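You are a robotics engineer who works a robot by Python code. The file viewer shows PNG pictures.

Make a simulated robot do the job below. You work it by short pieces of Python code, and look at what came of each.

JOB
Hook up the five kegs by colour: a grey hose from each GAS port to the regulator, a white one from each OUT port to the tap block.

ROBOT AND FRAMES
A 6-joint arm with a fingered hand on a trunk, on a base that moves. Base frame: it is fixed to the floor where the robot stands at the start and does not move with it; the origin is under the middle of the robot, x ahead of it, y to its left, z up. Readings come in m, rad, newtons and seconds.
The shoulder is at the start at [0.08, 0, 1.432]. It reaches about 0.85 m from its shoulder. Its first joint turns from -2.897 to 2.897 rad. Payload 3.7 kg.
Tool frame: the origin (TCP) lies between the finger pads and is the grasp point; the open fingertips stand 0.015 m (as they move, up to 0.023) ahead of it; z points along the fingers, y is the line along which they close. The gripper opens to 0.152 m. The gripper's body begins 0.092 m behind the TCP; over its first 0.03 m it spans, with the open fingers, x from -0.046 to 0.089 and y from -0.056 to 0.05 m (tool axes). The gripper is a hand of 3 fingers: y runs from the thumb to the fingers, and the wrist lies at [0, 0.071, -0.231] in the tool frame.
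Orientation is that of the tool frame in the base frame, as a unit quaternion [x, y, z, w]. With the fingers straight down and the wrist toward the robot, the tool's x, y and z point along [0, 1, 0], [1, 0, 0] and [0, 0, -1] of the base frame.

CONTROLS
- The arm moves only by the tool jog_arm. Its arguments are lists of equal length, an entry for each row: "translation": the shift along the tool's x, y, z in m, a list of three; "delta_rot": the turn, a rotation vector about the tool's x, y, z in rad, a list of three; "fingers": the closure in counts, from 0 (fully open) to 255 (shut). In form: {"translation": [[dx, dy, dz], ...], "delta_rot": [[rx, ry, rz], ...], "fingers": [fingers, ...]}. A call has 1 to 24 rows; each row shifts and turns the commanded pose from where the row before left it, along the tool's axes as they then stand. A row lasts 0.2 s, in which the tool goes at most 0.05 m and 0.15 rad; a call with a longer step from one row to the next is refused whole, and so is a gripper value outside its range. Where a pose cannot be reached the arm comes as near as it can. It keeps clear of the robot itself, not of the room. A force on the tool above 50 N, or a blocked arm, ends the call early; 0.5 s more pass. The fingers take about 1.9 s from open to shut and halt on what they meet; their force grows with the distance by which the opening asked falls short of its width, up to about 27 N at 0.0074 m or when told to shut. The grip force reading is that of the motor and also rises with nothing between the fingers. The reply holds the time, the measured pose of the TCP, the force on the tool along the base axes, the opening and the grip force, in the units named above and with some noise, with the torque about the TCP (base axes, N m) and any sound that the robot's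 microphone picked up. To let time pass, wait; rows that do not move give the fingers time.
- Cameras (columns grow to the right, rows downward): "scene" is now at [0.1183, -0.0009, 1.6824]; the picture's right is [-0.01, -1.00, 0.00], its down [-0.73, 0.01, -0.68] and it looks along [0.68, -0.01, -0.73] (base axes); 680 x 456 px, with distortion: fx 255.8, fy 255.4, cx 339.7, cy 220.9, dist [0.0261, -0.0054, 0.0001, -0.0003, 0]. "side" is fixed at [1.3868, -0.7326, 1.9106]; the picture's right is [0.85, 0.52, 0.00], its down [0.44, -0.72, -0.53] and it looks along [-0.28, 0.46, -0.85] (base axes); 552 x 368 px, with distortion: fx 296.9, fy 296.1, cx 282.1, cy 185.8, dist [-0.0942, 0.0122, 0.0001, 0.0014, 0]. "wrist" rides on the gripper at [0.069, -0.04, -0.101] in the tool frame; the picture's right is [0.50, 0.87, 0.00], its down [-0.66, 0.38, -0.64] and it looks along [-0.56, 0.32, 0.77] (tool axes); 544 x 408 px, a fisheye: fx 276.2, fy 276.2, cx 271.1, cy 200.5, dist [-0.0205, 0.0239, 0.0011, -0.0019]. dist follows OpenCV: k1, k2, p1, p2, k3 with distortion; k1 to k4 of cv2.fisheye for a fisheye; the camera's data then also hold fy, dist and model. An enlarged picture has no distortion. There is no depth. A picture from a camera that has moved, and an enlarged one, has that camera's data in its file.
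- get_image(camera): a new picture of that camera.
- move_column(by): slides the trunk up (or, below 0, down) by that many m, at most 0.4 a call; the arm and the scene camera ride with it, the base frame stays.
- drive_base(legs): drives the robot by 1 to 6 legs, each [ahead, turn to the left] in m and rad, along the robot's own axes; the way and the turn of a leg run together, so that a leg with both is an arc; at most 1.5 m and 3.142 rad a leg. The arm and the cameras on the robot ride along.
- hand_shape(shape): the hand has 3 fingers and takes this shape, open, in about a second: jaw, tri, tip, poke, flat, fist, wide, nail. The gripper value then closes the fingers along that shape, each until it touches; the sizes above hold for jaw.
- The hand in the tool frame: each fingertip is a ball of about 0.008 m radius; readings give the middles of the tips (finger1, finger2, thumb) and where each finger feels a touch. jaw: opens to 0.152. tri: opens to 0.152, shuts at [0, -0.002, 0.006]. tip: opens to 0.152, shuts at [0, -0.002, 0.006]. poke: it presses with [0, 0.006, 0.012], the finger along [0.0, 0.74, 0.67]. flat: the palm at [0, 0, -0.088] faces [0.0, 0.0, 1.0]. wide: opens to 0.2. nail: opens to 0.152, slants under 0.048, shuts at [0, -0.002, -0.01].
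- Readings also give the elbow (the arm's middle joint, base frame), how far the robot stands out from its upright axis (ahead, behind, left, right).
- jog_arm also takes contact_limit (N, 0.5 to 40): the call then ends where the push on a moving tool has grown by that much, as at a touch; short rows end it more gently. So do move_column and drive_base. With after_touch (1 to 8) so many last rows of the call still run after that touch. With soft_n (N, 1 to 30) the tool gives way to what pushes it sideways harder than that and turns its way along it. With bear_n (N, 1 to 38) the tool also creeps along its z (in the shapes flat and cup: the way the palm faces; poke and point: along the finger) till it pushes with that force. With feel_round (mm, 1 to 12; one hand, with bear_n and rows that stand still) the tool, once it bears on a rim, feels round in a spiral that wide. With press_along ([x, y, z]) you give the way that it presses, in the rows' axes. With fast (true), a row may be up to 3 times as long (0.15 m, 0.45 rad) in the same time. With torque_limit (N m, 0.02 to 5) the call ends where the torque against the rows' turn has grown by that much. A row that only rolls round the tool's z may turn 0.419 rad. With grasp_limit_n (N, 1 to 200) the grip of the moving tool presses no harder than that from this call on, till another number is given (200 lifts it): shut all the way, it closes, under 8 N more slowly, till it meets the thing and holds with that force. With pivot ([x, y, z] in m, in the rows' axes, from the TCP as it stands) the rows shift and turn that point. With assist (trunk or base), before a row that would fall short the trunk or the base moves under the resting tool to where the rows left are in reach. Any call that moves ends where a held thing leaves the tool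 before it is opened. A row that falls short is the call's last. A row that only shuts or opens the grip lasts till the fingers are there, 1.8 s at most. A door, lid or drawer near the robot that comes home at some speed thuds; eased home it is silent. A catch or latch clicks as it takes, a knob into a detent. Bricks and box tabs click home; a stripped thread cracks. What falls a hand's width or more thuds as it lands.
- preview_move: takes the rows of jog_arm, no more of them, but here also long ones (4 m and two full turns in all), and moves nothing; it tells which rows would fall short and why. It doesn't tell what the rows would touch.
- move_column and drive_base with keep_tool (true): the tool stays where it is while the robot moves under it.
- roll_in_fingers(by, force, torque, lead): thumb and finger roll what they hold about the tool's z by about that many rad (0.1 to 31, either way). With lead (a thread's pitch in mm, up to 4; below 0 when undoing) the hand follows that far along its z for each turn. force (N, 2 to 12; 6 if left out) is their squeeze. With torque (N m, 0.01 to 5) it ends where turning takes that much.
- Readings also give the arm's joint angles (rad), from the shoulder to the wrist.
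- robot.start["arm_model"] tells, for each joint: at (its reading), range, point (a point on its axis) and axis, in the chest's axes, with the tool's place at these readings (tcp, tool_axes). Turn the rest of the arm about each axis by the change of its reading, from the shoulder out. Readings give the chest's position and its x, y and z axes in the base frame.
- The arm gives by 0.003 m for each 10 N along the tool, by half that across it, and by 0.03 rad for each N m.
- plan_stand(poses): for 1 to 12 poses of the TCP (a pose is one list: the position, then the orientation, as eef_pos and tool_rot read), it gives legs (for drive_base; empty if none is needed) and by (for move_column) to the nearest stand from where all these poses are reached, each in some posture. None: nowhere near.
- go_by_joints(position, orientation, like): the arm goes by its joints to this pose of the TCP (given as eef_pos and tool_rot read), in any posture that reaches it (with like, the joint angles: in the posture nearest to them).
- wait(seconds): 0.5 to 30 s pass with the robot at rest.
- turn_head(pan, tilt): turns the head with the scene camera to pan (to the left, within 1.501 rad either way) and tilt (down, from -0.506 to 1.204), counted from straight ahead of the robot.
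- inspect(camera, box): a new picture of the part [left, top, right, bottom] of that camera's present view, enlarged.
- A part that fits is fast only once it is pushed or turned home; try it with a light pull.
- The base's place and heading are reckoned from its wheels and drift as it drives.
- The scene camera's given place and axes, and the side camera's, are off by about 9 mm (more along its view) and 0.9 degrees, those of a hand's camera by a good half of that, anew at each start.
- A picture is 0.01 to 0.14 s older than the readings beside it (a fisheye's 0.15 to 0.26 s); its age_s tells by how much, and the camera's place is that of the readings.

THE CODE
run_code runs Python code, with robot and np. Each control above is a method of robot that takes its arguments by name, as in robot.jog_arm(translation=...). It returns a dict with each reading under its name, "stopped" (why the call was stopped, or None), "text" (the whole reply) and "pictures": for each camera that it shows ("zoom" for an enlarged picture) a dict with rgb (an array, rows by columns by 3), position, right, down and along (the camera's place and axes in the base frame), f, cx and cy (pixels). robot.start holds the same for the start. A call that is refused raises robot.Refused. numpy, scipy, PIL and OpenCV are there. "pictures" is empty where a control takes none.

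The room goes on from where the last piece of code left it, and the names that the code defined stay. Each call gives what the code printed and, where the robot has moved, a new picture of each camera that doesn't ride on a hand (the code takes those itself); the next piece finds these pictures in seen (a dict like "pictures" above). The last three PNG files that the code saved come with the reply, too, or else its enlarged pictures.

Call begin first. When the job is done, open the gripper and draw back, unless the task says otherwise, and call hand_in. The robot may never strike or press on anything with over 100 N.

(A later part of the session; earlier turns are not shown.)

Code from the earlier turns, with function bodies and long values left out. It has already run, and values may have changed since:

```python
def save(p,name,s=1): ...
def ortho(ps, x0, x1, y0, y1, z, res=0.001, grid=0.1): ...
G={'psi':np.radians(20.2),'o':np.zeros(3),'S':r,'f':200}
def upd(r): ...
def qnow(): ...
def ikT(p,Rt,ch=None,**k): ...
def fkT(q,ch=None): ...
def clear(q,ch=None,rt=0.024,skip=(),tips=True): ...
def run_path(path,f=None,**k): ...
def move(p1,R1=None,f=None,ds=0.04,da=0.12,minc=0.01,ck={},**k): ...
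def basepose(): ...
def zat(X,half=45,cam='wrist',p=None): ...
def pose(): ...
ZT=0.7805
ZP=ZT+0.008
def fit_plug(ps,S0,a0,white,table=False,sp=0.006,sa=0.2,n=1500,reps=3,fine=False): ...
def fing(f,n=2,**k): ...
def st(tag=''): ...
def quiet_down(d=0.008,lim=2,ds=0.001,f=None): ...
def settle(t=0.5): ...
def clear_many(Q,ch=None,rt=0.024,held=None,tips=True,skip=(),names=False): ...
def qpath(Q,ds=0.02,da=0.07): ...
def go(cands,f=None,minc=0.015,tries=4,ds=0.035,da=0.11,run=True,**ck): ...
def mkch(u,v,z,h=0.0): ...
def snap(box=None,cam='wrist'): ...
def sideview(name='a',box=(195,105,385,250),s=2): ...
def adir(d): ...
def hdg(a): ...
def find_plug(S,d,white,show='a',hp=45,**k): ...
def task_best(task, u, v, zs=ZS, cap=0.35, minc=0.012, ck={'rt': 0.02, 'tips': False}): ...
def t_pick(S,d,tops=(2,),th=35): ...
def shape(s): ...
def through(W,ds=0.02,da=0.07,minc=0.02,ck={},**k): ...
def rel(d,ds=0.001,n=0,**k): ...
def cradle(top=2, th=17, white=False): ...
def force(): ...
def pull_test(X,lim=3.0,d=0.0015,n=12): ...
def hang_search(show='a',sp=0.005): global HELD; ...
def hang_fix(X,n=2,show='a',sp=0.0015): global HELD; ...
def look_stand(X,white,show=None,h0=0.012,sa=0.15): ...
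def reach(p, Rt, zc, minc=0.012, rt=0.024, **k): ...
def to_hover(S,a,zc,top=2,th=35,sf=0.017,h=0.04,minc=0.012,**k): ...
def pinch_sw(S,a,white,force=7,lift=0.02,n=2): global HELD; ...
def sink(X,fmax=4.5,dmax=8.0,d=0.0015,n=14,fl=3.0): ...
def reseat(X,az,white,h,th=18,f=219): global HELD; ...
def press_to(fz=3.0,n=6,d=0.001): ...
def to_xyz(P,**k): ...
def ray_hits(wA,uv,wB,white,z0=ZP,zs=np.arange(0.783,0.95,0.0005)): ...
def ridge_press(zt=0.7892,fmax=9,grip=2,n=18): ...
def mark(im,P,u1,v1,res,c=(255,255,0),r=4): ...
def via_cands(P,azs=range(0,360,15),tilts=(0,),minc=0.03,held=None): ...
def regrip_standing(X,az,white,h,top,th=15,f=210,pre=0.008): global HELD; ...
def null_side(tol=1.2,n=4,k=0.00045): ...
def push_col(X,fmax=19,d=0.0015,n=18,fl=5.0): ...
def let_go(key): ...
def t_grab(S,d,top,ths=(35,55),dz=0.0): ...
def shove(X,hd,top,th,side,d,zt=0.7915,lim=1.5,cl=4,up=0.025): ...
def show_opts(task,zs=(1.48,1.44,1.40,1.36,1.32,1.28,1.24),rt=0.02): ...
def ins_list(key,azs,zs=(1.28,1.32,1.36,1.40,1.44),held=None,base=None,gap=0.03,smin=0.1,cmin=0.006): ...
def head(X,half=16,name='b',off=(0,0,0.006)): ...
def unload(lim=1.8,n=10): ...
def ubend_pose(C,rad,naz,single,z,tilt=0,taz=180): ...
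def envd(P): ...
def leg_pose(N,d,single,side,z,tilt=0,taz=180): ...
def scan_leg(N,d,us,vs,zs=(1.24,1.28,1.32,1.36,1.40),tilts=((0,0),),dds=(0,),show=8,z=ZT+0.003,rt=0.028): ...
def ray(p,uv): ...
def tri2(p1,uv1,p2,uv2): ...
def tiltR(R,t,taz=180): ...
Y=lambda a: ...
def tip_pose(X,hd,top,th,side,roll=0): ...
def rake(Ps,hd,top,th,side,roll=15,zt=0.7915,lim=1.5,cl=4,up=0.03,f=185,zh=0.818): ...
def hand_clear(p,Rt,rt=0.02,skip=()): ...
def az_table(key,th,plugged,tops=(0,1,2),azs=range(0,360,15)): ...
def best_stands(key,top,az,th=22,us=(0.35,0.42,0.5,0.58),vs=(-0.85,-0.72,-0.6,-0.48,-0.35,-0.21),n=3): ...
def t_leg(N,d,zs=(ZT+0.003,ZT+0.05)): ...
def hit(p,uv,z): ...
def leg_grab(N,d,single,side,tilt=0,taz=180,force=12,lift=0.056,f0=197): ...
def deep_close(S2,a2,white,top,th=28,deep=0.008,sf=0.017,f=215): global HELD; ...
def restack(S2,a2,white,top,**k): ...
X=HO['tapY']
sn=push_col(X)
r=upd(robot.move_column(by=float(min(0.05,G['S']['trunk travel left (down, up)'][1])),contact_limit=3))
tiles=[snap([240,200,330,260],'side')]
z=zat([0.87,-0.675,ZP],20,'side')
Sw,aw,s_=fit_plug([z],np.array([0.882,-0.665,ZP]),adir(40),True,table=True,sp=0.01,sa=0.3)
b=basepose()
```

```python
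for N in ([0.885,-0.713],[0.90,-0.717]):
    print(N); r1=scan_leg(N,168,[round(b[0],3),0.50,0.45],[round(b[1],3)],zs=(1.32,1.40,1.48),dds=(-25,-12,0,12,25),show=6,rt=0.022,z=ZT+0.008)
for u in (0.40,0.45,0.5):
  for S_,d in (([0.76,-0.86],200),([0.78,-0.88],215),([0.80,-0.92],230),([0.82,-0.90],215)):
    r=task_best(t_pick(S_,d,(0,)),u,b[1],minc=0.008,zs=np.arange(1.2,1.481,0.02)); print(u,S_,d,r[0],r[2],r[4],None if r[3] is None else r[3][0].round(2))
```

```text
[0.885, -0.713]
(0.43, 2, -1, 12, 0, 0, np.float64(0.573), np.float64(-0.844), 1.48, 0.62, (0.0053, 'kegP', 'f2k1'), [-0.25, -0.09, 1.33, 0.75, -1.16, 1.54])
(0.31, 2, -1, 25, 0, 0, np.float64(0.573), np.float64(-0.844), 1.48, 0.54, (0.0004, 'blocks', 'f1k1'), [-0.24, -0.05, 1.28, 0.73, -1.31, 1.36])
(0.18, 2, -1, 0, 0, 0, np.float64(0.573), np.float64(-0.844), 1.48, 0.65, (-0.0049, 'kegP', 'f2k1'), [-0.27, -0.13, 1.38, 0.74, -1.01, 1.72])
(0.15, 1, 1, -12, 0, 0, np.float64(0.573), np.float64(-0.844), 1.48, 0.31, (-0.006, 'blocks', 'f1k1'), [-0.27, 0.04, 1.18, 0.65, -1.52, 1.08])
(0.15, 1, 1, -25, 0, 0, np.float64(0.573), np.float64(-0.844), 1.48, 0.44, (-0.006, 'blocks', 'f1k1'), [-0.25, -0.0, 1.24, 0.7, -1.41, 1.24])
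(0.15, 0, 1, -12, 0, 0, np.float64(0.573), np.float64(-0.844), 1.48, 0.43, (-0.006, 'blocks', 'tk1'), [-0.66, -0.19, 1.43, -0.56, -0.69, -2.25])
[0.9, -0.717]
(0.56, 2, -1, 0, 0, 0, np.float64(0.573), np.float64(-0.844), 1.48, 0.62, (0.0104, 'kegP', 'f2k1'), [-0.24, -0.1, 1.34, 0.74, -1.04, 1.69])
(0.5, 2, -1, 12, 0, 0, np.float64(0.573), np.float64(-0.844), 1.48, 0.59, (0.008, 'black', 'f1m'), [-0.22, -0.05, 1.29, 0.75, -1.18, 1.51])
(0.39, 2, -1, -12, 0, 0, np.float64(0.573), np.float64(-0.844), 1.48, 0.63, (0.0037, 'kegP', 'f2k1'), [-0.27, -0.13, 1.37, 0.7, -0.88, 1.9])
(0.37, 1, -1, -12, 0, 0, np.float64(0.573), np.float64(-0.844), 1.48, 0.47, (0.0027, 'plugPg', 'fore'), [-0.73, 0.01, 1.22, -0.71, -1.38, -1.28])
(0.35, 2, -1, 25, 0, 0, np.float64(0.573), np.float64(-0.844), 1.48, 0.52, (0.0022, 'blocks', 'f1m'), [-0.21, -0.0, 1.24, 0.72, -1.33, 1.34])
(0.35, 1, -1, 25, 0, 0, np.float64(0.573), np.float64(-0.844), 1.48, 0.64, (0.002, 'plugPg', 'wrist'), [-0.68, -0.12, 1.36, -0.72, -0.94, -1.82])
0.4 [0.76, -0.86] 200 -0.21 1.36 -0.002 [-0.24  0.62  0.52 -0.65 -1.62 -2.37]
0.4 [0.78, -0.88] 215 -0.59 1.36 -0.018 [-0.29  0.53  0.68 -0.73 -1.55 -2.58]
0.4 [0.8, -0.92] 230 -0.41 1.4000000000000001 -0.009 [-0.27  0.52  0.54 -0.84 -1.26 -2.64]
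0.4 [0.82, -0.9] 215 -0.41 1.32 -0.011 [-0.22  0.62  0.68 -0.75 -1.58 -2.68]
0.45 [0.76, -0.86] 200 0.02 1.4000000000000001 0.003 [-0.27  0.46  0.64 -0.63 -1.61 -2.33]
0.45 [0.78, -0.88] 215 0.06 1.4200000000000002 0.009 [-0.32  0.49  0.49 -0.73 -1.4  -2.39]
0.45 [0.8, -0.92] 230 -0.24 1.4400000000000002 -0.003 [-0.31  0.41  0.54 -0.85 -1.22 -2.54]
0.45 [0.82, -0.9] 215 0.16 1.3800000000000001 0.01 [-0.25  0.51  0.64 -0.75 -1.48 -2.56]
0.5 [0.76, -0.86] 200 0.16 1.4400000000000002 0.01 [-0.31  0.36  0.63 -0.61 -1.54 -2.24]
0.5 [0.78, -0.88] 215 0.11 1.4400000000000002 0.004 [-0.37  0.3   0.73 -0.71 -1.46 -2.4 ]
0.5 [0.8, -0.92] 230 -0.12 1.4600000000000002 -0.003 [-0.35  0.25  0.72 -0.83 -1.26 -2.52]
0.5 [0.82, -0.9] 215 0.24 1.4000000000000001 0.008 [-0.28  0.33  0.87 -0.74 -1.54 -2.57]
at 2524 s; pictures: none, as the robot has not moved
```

```python
N=np.array([0.902,-0.719,0]); p,Rt=leg_pose(N,170,2,-1,0.99)
c=[q for q in ikT(p,Rt) if q[4]<0]; print(c)
Q=go(c,rt=0.026,minc=0.012,run=False,iters=16,zmin=0.99,want=0.03); print(clear_many(Q[::2],rt=0.026,names=True),[fkT(q)[0].round(2).tolist() for q in Q[::50]])
r=run_path(qpath(Q,0.015,0.06),contact_limit=4); settle(); st()
sideview('a',(215,130,365,280),2)
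```

```text
[array([-0.18034158, -0.13262097,  2.16990771,  0.64688871, -1.70326342,
        2.14969464])]
(0.0298, 'kegR', 'f1tip', 5) [[0.97, -0.51, 0.94], [0.98, -0.5, 0.99], [0.97, -0.51, 1.03], [0.96, -0.53, 1.04], [0.94, -0.57, 1.03], [0.93, -0.61, 1.01], [0.92, -0.65, 1.0], [0.91, -0.68, 0.99]]
 z 0.9889 tipz [0.9827 0.9829 0.9832] r [0.0242 0.0245 0.0244] tz [0.0062 0.0059 0.0057] [False, False, False] chord None 0.033 0.0 [0.1, -0.4, -0.3]
at 2538 s; pictures: scene, side, a.png
```

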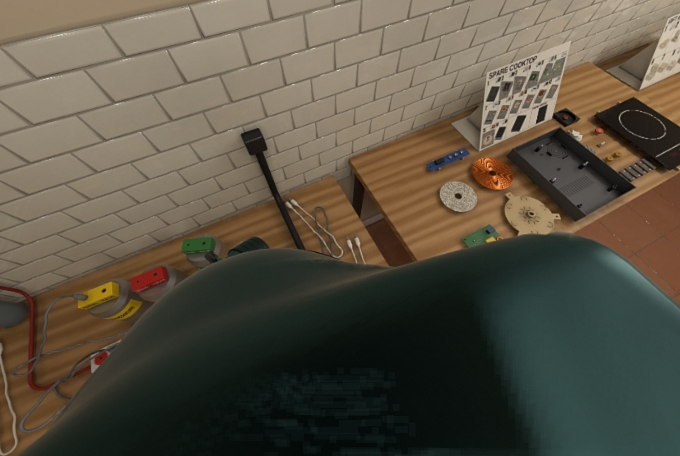

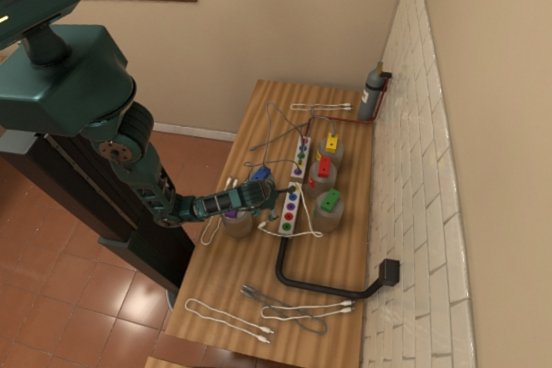

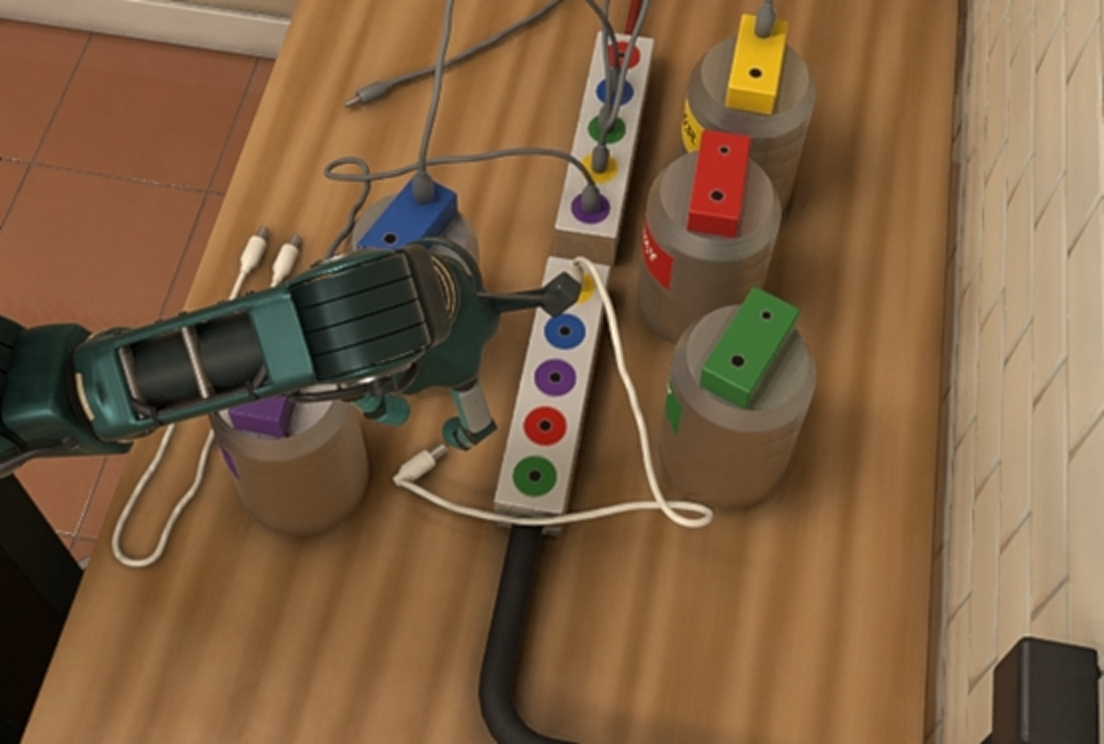

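```python
sd0=snap([240,205,320,258],'side')
shape('nail'); fing(200)
p,Rt=leg_pose(N,170,2,-1,0.875); move(p,Rt,minc=0.004,ds=0.012,ck={'rt':0.025},contact_limit=4); settle()
w=snap(); ims=[]
for z in (0.79,0.805,0.82):
    a_=ortho([w],0.84,0.97,-0.77,-0.65,z,0.0004,0.05); b_=ortho([sd0],0.84,0.97,-0.77,-0.65,z,0.0004,0.05); ims.append(np.vstack([a_,b_]))
save(np.hstack(ims),'a')
```

```text
at 2547 s; pictures: scene, side, a.png
```

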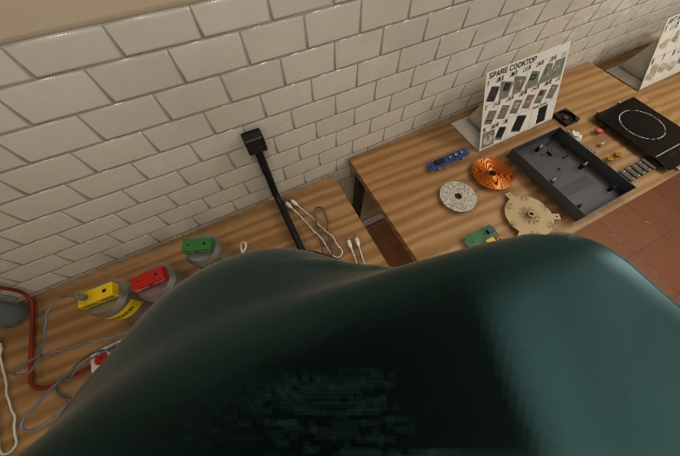

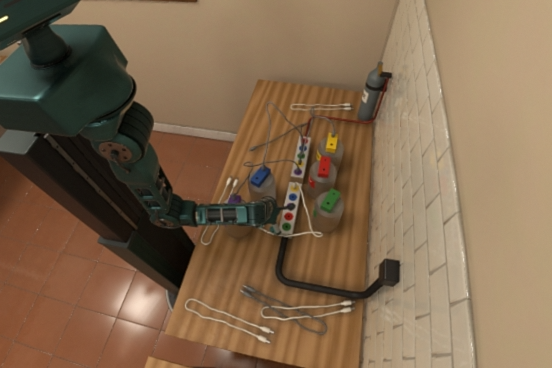

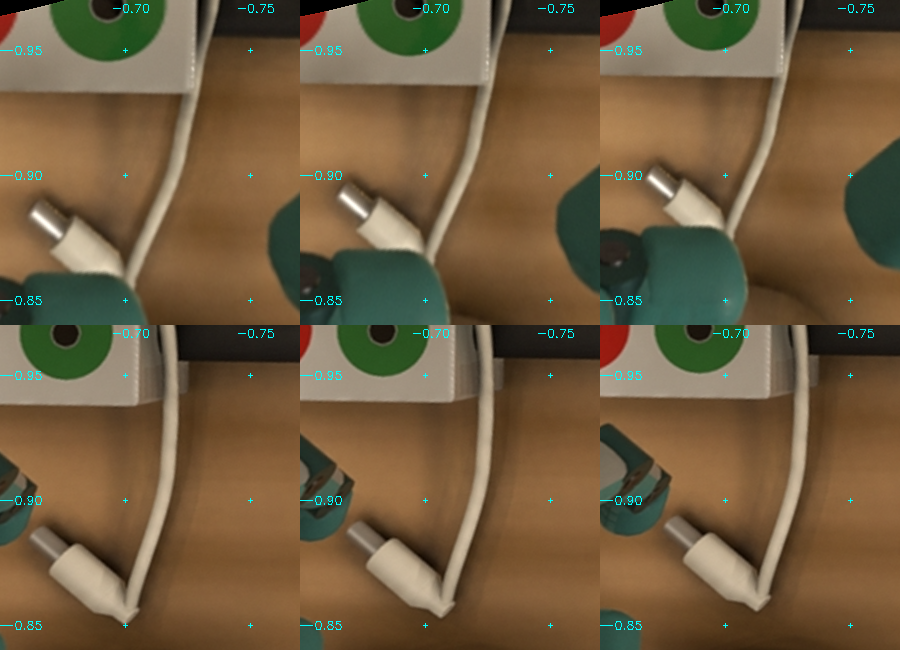

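```python
N=np.array([0.901,-0.7185,0]); p,Rt=leg_pose(N,168,2,-1,ZT+0.03); fing(203)
move(p,Rt,minc=0.002,ds=0.008,ck={'rt':0.024,'tips':False,'skip':('table',)},contact_limit=3); settle()
quiet_down(0.028,2,0.002); st('down')
fing(255,5,grasp_limit_n=12); st('shut')
rel([0,-0.02,0.05],0.008,n=2,contact_limit=3); st('lifted')
save(snap([122,50,422,300]),'a'); sideview('b',(225,170,335,270))
```

```text
down z 0.7817 tipz [0.7916 0.792  0.7912] r [0.0236 0.0247 0.0245] tz [-0.0099 -0.0103 -0.0095] [False, False, False] chord None 0.0312 0.1 [-0.1, 0.4, -0.2]
shut z 0.7817 tipz [0.7926 0.7911 0.7919] r [0.0107 0.0089 0.0099] tz [-0.0109 -0.0094 -0.0102] [False, False, False] chord None 0.0018 12.3 [0.3, -0.9, 0.0]
lifted z 0.8314 tipz [0.8425 0.8408 0.8416] r [0.0084 0.0089 0.0099] tz [-0.0111 -0.0094 -0.0102] [False, False, False] chord None 0.0017 12.0 [-0.5, -0.5, -0.3]
at 2559 s; pictures: scene, side, a.png, b.png
```

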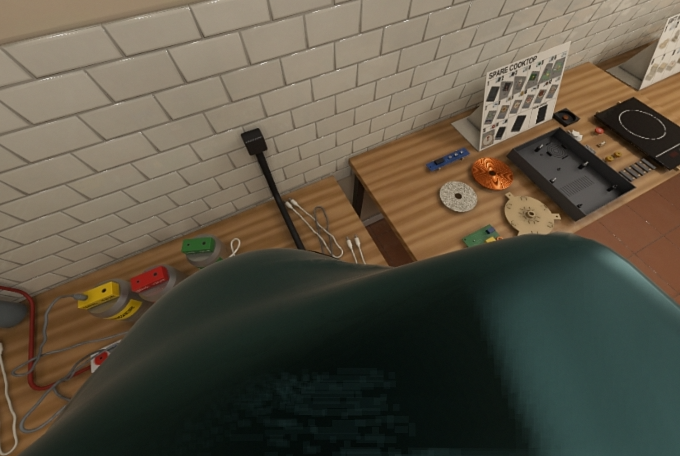

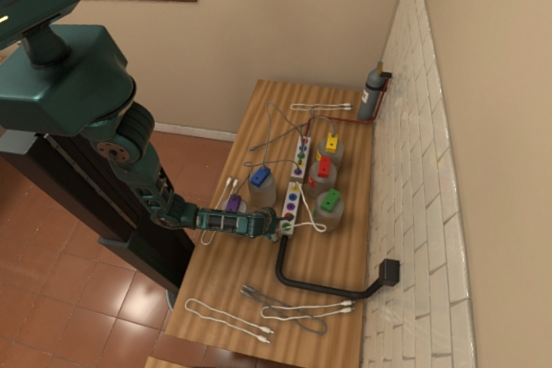

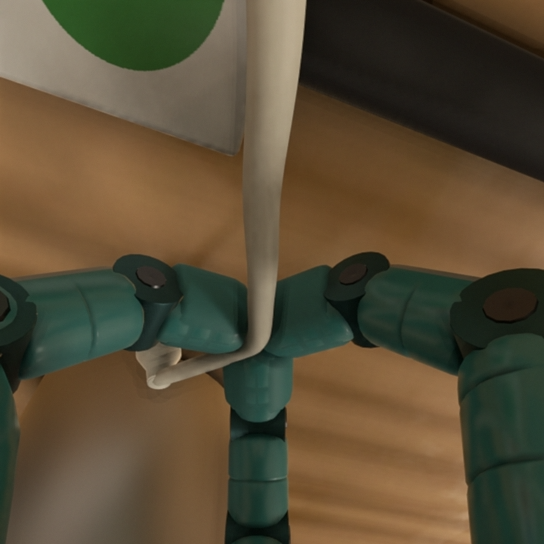

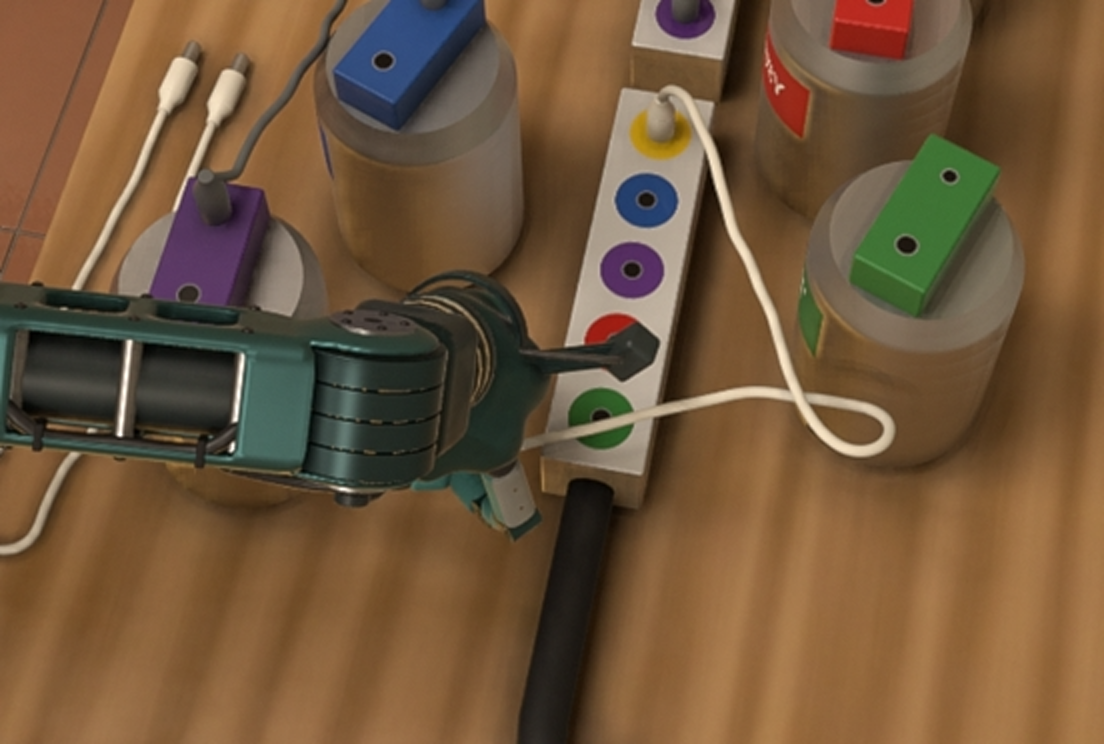

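```python
W=[leg_pose([0.90,-0.79],180,2,-1,0.845),leg_pose([0.89,-0.85],200,2,-1,0.85),leg_pose([0.875,-0.885],215,2,-1,0.85)]
through(W,ds=0.008,da=0.04,minc=0.005,ck={'rt':0.012},contact_limit=3); settle(1); st(); print(qnow().round(2))
save(snap(),'a'); sideview('b',(205,180,345,310))
```

```text
Traceback (most recent call last):
  File "code334", line 2, in <module>
    through(W,ds=0.008,da=0.04,minc=0.005,ck={'rt':0.012},contact_limit=3); settle(1); st(); print(qnow().round(2))
    ~~~~~~~^^^^^^^^^^^^^^^^^^^^^^^^^^^^^^^^^^^^^^^^^^^^^^^^^^^^^^^^^^^^^^^
  File "code84", line 8, in through
    if qs is None or wv[0]<minc: raise Exception('path bad %s'%(wv,))
                                 ^^^^^^^^^^^^^^^^^^^^^^^^^^^^^^^^^^^^
Exception: path bad ('limit', 20, array([ 0.38, -0.04,  1.54,  0.47, -2.03,  0.77]))
at 2559 s; pictures: none, as the robot has not moved
```

```python
through([leg_pose([0.905,-0.78],175,2,-1,0.84),leg_pose([0.925,-0.83],180,2,-1,0.845)],ds=0.008,da=0.04,minc=0.005,ck={'rt':0.012},contact_limit=3)
r=upd(robot.drive_base(legs=[[-0.07,0.0]])); print(basepose().round(3),pose()[0].round(3))
for t in (0,10,15):
    p,Rt=leg_pose([0.875,-0.885],215,2,-1,0.82,t); print(t,[q.round(2) for q in ikT(p,Rt,lim=False) if q[4]<0 and abs(q[0])<1.5 and q[2]>0])
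save(snap(),'a'); sideview('b',(205,180,345,310))
```

```text
[ 0.504 -0.843  0.025] [ 0.856 -0.834  0.844]
0 [array([ 0.32,  0.2 ,  1.12,  0.43, -1.88,  0.67])]
10 [array([ 0.36,  0.07,  1.31,  0.45, -1.8 ,  0.58])]
15 [array([ 0.39,  0.01,  1.38,  0.46, -1.75,  0.52])]
at 2566 s; pictures: scene, side, a.png, b.png
```

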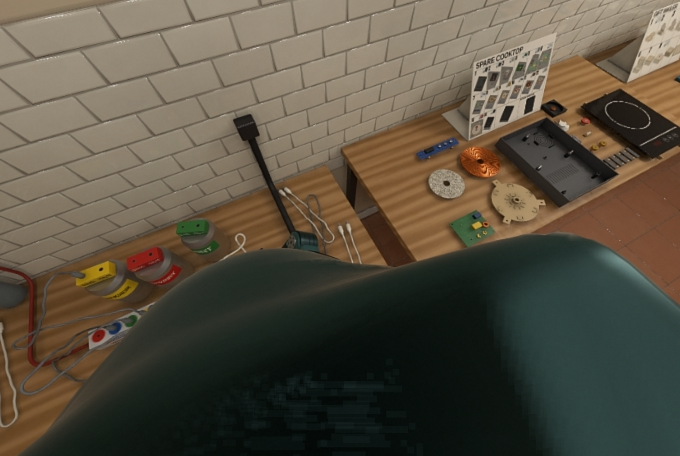

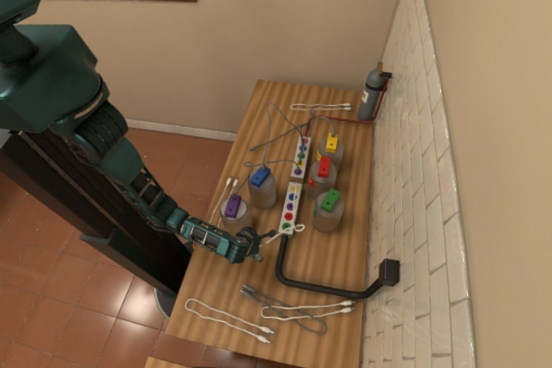

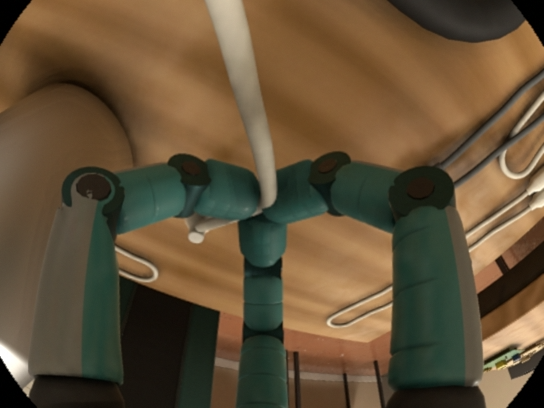

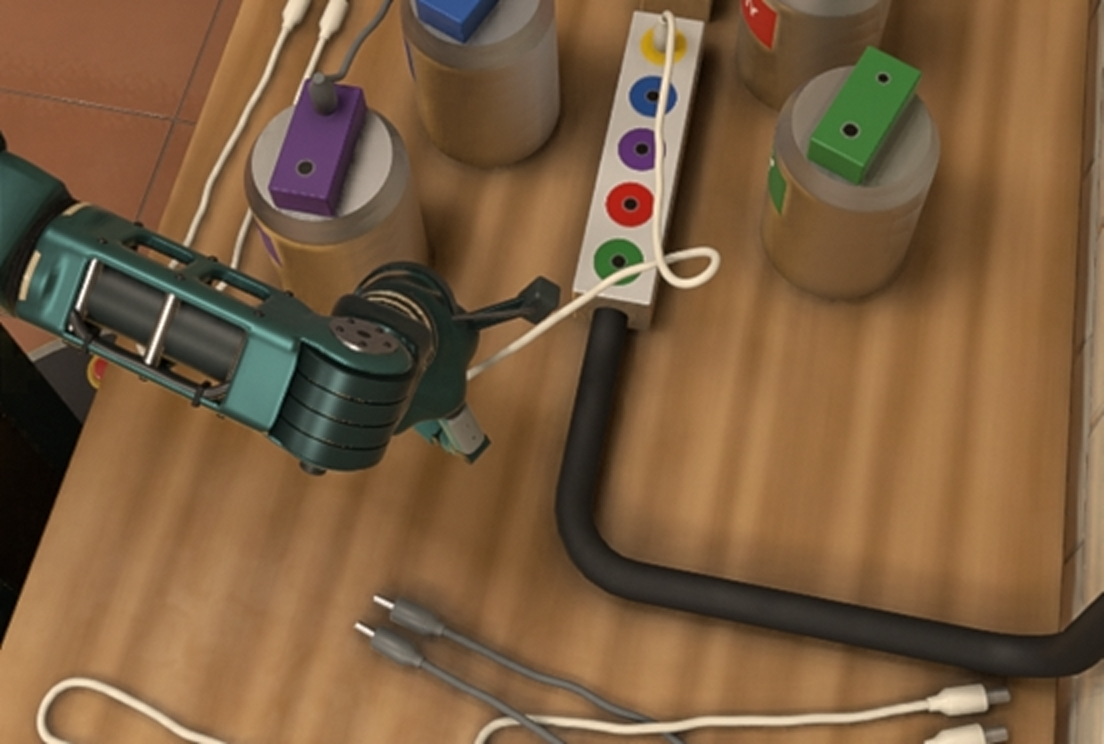

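```python
through([leg_pose([0.85,-0.87],200,2,-1,0.85,5),leg_pose([0.835,-0.905],220,2,-1,0.85,8)],ds=0.008,da=0.04,minc=0.005,ck={'rt':0.012},contact_limit=3); settle(1); st(); print(qnow().round(2))
w=snap(); z=snap([150,150,310,290]); save(z,'a'); sideview('b',(195,190,335,320))
print(z['rgb'].shape)
```

```text
Traceback (most recent call last):
  File "code336", line 1, in <module>
    through([leg_pose([0.85,-0.87],200,2,-1,0.85,5),leg_pose([0.835,-0.905],220,2,-1,0.85,8)],ds=0.008,da=0.04,minc=0.005,ck={'rt':0.012},contact_limit=3); settle(1); st(); print(qnow().round(2))
    ~~~~~~~^^^^^^^^^^^^^^^^^^^^^^^^^^^^^^^^^^^^^^^^^^^^^^^^^^^^^^^^^^^^^^^^^^^^^^^^^^^^^^^^^^^^^^^^^^^^^^^^^^^^^^^^^^^^^^^^^^^^^^^^^^^^^^^^^^^^^^^^^^^^^^^
  File "code84", line 8, in through
    if qs is None or wv[0]<minc: raise Exception('path bad %s'%(wv,))
                                 ^^^^^^^^^^^^^^^^^^^^^^^^^^^^^^^^^^^^
Exception: path bad ('limit', 17, array([ 0.45, -0.01,  1.53,  0.37, -2.02,  0.49]))
at 2566 s; pictures: none, as the robot has not moved
```

```python
through([leg_pose([0.85,-0.87],200,2,-1,0.85,12),leg_pose([0.84,-0.905],218,2,-1,0.85,20)],ds=0.008,da=0.04,minc=0.005,ck={'rt':0.012},contact_limit=3); settle(1); st(); print(qnow().round(2))
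w=snap(); z=snap([150,150,310,290]); save(z,'a'); sideview('b',(195,190,335,320))
print(z['rgb'].shape)
```

```text
z 0.8494 tipz [0.8626 0.8569 0.8568] r [0.0084 0.0089 0.0099] tz [-0.0111 -0.0094 -0.0102] [False, False, False] chord None 0.0017 11.8 [-0.2, -0.1, -0.1]
[ 0.53 -0.13  1.63  0.42 -1.86  0.35]
(544, 544, 3)
at 2573 s; pictures: scene, side, a.png, b.png
```

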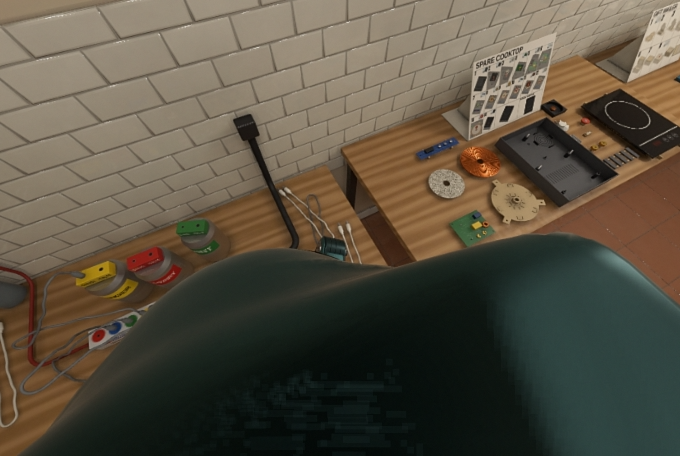

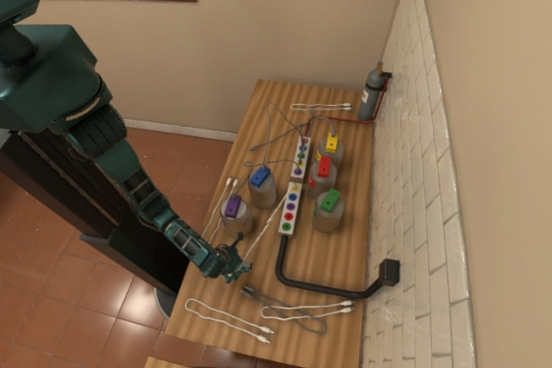

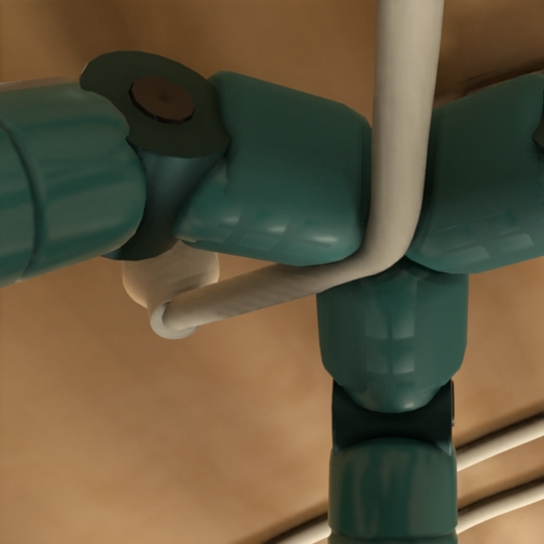

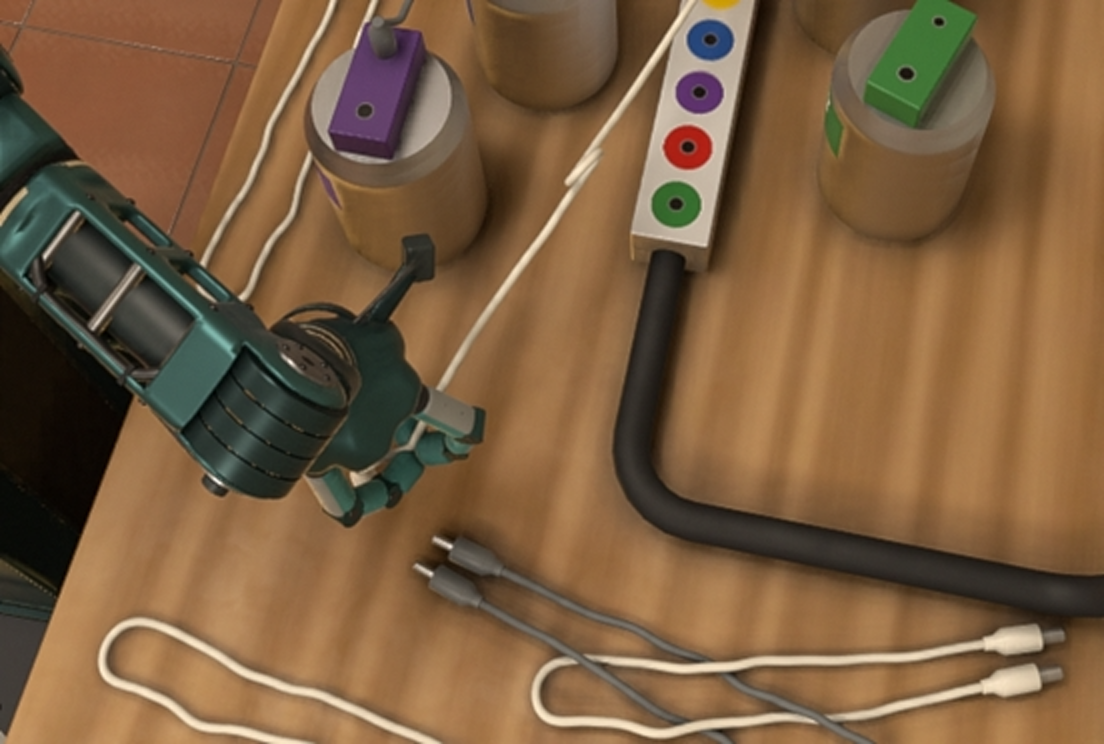

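```python
d=ray(z,(170,318)); C=pose()[0]+pose()[1]@np.array([0,0,-0.018]); o=z['position']; bq=(o-C)@d; t=-bq+np.sqrt(bq*bq-((o-C)@(o-C)-0.05**2)); J=o+d*t; print('joint',J.round(3),'cage',C.round(3))
p0,R0=pose(); dz=J[2]-0.051-ZT; print(dz)
R1=leg_pose([0,0],218,2,-1,0.8,10)[1]
a=adir(228); W=[]
for t in np.radians([0,15,30,45,60,72,80]):
    p=p0+[0,0,-dz]-a*0.0486*np.sin(t)+[0,0,0.0486*(np.cos(t)-1)]; p[2]=max(p[2],ZT+0.006); W.append((p,R0))
print(np.round([w_[0] for w_ in W],3))
through(W,ds=0.005,minc=-0.003,ck={'rt':0.012,'tips':False},contact_limit=3); settle(); st('laid'); print(qnow().round(2))
save(snap(),'a'); sideview('b',(195,190,335,320))
```

```text
joint [ 0.8   -0.92   0.833] cage [ 0.835 -0.907  0.866]
0.001866398000745395
[[ 0.841 -0.907  0.848]
 [ 0.85  -0.897  0.846]
 [ 0.857 -0.889  0.841]
 [ 0.864 -0.881  0.833]
 [ 0.869 -0.875  0.823]
 [ 0.872 -0.872  0.814]
 [ 0.873 -0.871  0.807]]
laid z 0.8082 tipz [0.8214 0.8156 0.8156] r [0.0084 0.0089 0.0099] tz [-0.0111 -0.0094 -0.0102] [False, False, False] chord None 0.0017 11.8 [0.7, 0.3, 0.8]
[ 0.35 -0.05  1.39  0.46 -1.64  0.44]
at 2579 s; pictures: scene, side, a.png, b.png
```

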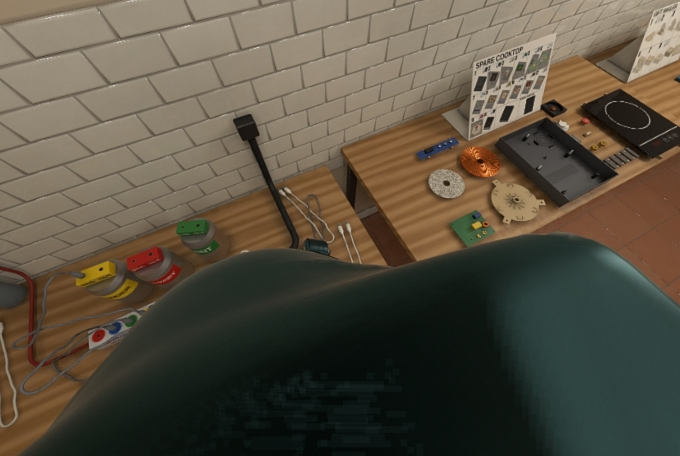

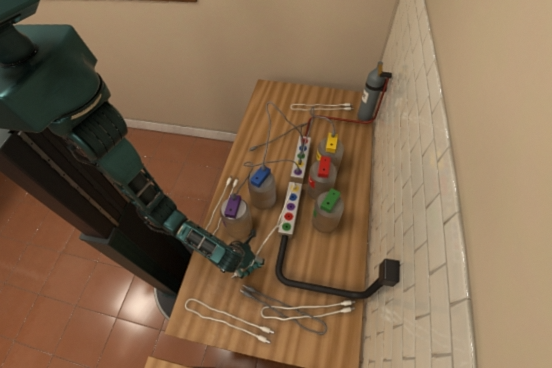

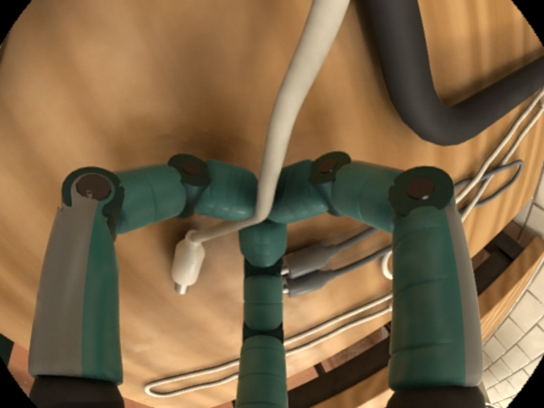

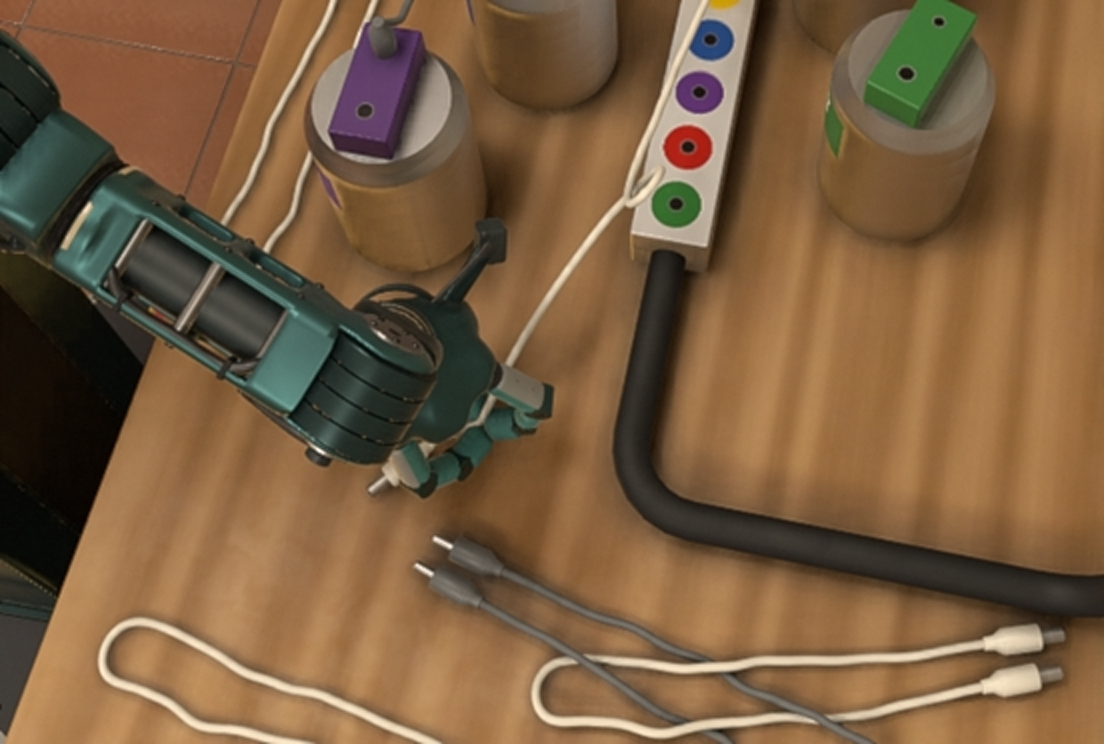

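```python
p,Rt=leg_pose([0.868,-0.876],218,2,-1,0.79,12); move(p,Rt,ds=0.004,minc=-0.003,ck={'rt':0.012,'tips':False},contact_limit=2); st()
for f in (245,235,225,212,195): fing(f,1,grasp_limit_n=200)
settle(); i0=snap()
move(pose()[0]+[0,0,0.02],minc=-1,ds=0.005); settle(); save(np.hstack([i0['rgb'],snap()['rgb']]),'a'); sideview('b',(195,190,335,320))
```

```text
z 0.7894 tipz [0.802  0.7977 0.798 ] r [0.0084 0.0089 0.0099] tz [-0.0111 -0.0094 -0.0102] [False, False, False] chord None 0.0017 11.5 [0.7, 1.0, -1.0]
at 2586 s; pictures: scene, side, a.png, b.png
```

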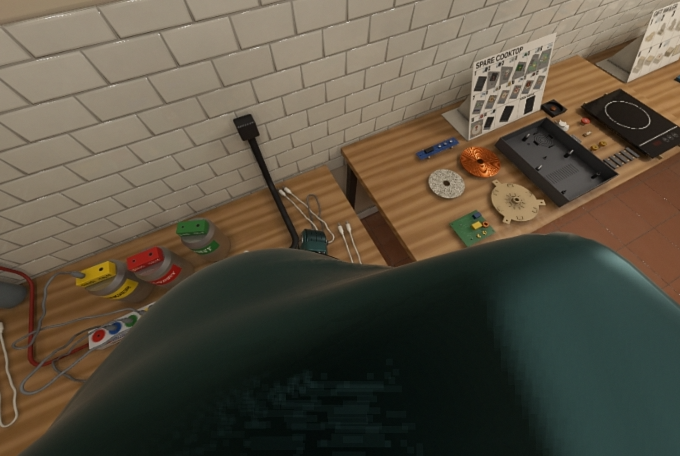

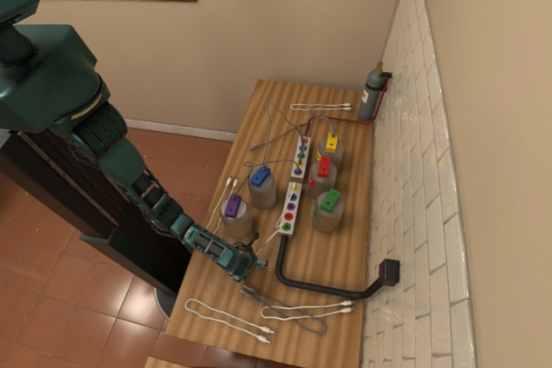

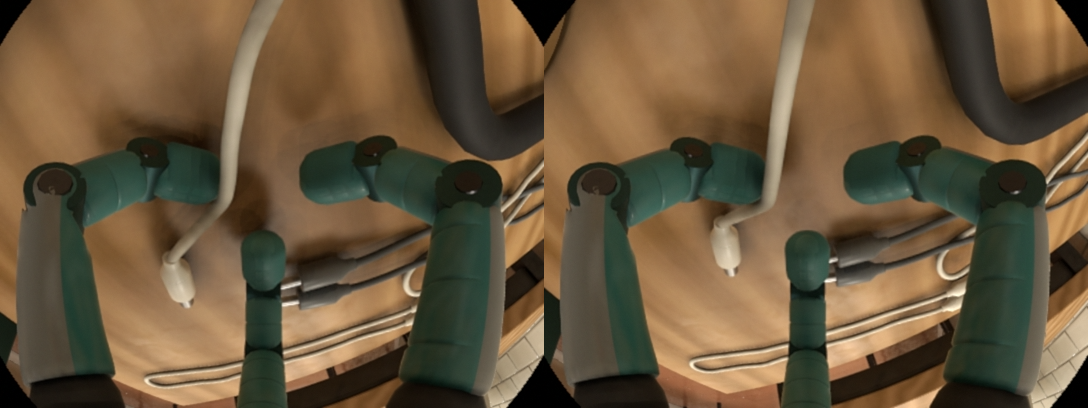

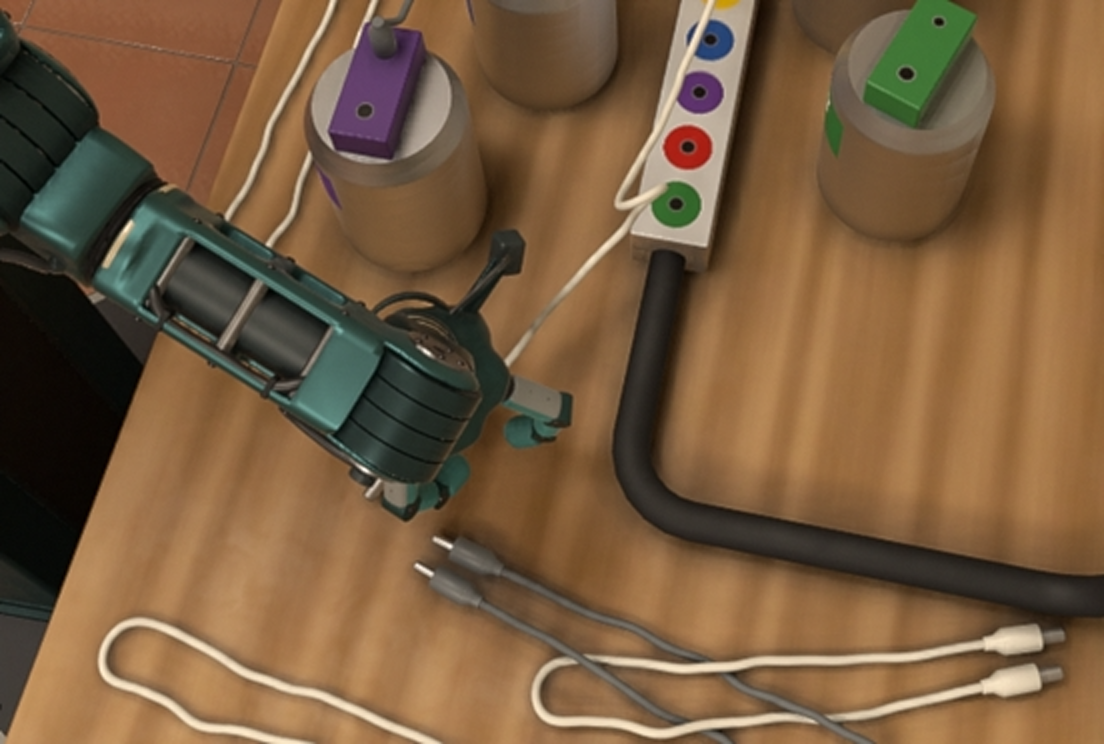

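```python
move(pose()[0]+[0,0,-0.016],minc=-1,ds=0.005)
for f in (180,165,150): fing(f,1)
settle(); i0=snap()
move(pose()[0]+[0,0,0.07],minc=-1,ds=0.008); settle(); save(np.hstack([i0['rgb'],snap()['rgb']]),'a'); sideview('b',(195,190,335,320))
```

```text
at 2594 s; pictures: scene, side, a.png, b.png
```

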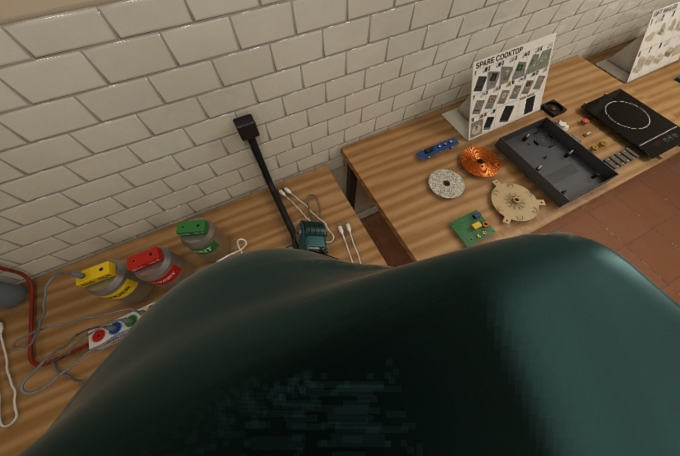

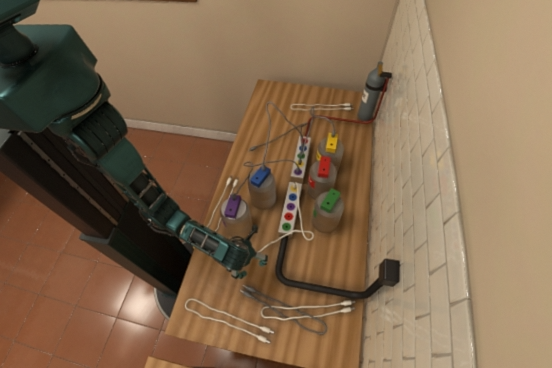

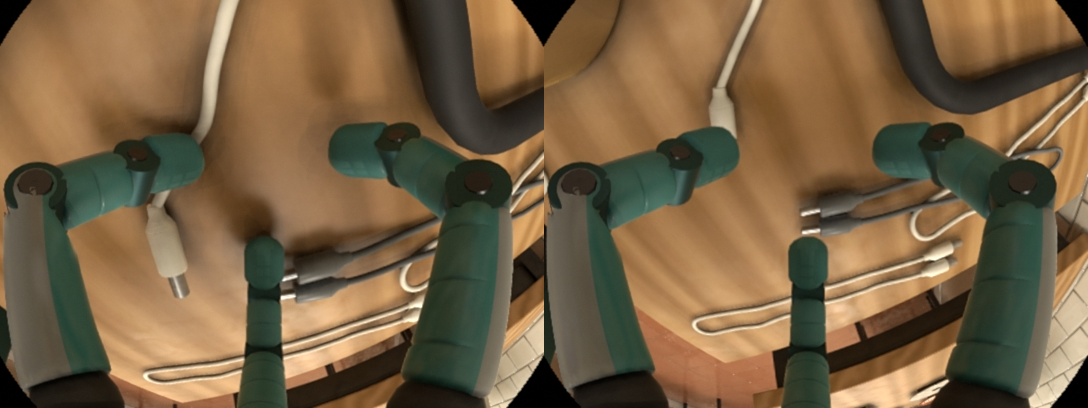

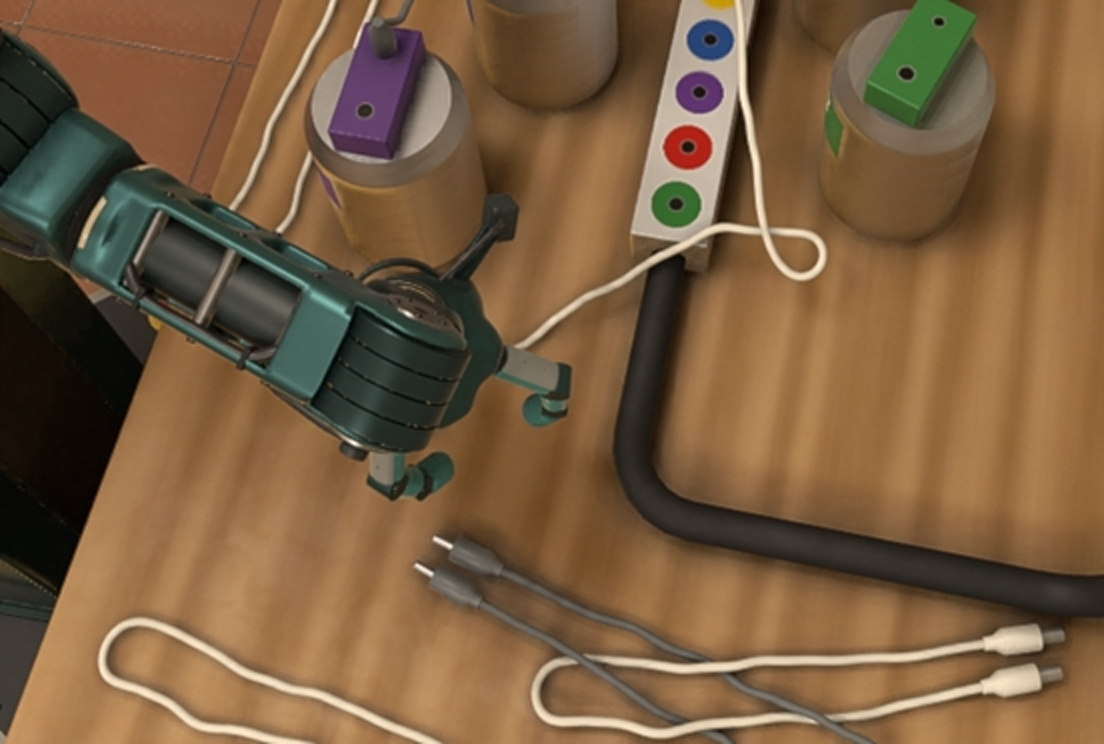

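```python
move(pose()[0]+[0,0,0.05],minc=-1,ds=0.01); shape('tri'); settle()
w=snap(); save(ortho([w],0.74,1.0,-0.98,-0.70,ZP,0.0004,0.05),'a')
Sw,aw=find_plug((0.84,-0.85),220,True,show='b',hp=70,sp=0.012,sa=0.2)
b=basepose()
for u in (0.50,0.54,0.58):
  for th in (35,42):
    for d in (hdg(aw)%360-12,hdg(aw)%360):
        r=task_best(t_pick(Sw,d,(0,),th),u,b[1],minc=0.008,zs=np.arange(1.2,1.481,0.02)); print(u,th,round(d),r[0],r[2],r[4],None if r[3] is None else (r[3][0].round(2),clear(r[3][0],mkch(u,b[1],r[2]),rt=0.02,tips=False)))
G['target']='Yo'
for u in (0.50,0.58):
    print('u',u); ins_list('Yo',range(180,290,15),zs=(1.32,1.40,1.48),held=cradle(0,40,True),smin=0.15,base=(u,b[1]))
    print('  th15'); ins_list('Yo',range(180,290,15),zs=(1.32,1.40,1.48),held=cradle(0,15,True),smin=0.1,base=(u,b[1]))
```

```text
Traceback (most recent call last):
  File "code341", line 1, in <module>
    move(pose()[0]+[0,0,0.05],minc=-1,ds=0.01); shape('tri'); settle()
    ~~~~^^^^^^^^^^^^^^^^^^^^^^^^^^^^^^^^^^^^^^
  File "code9", line 90, in move
    if qs is None or wv[0]<minc: raise Exception('path bad %s'%(wv,))
                                 ^^^^^^^^^^^^^^^^^^^^^^^^^^^^^^^^^^^^
Exception: path bad ('limit', 1, array([ 0.34, -0.02,  1.66,  0.47, -2.02,  0.65]))
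at 2594 s; pictures: none, as the robot has not moved
```

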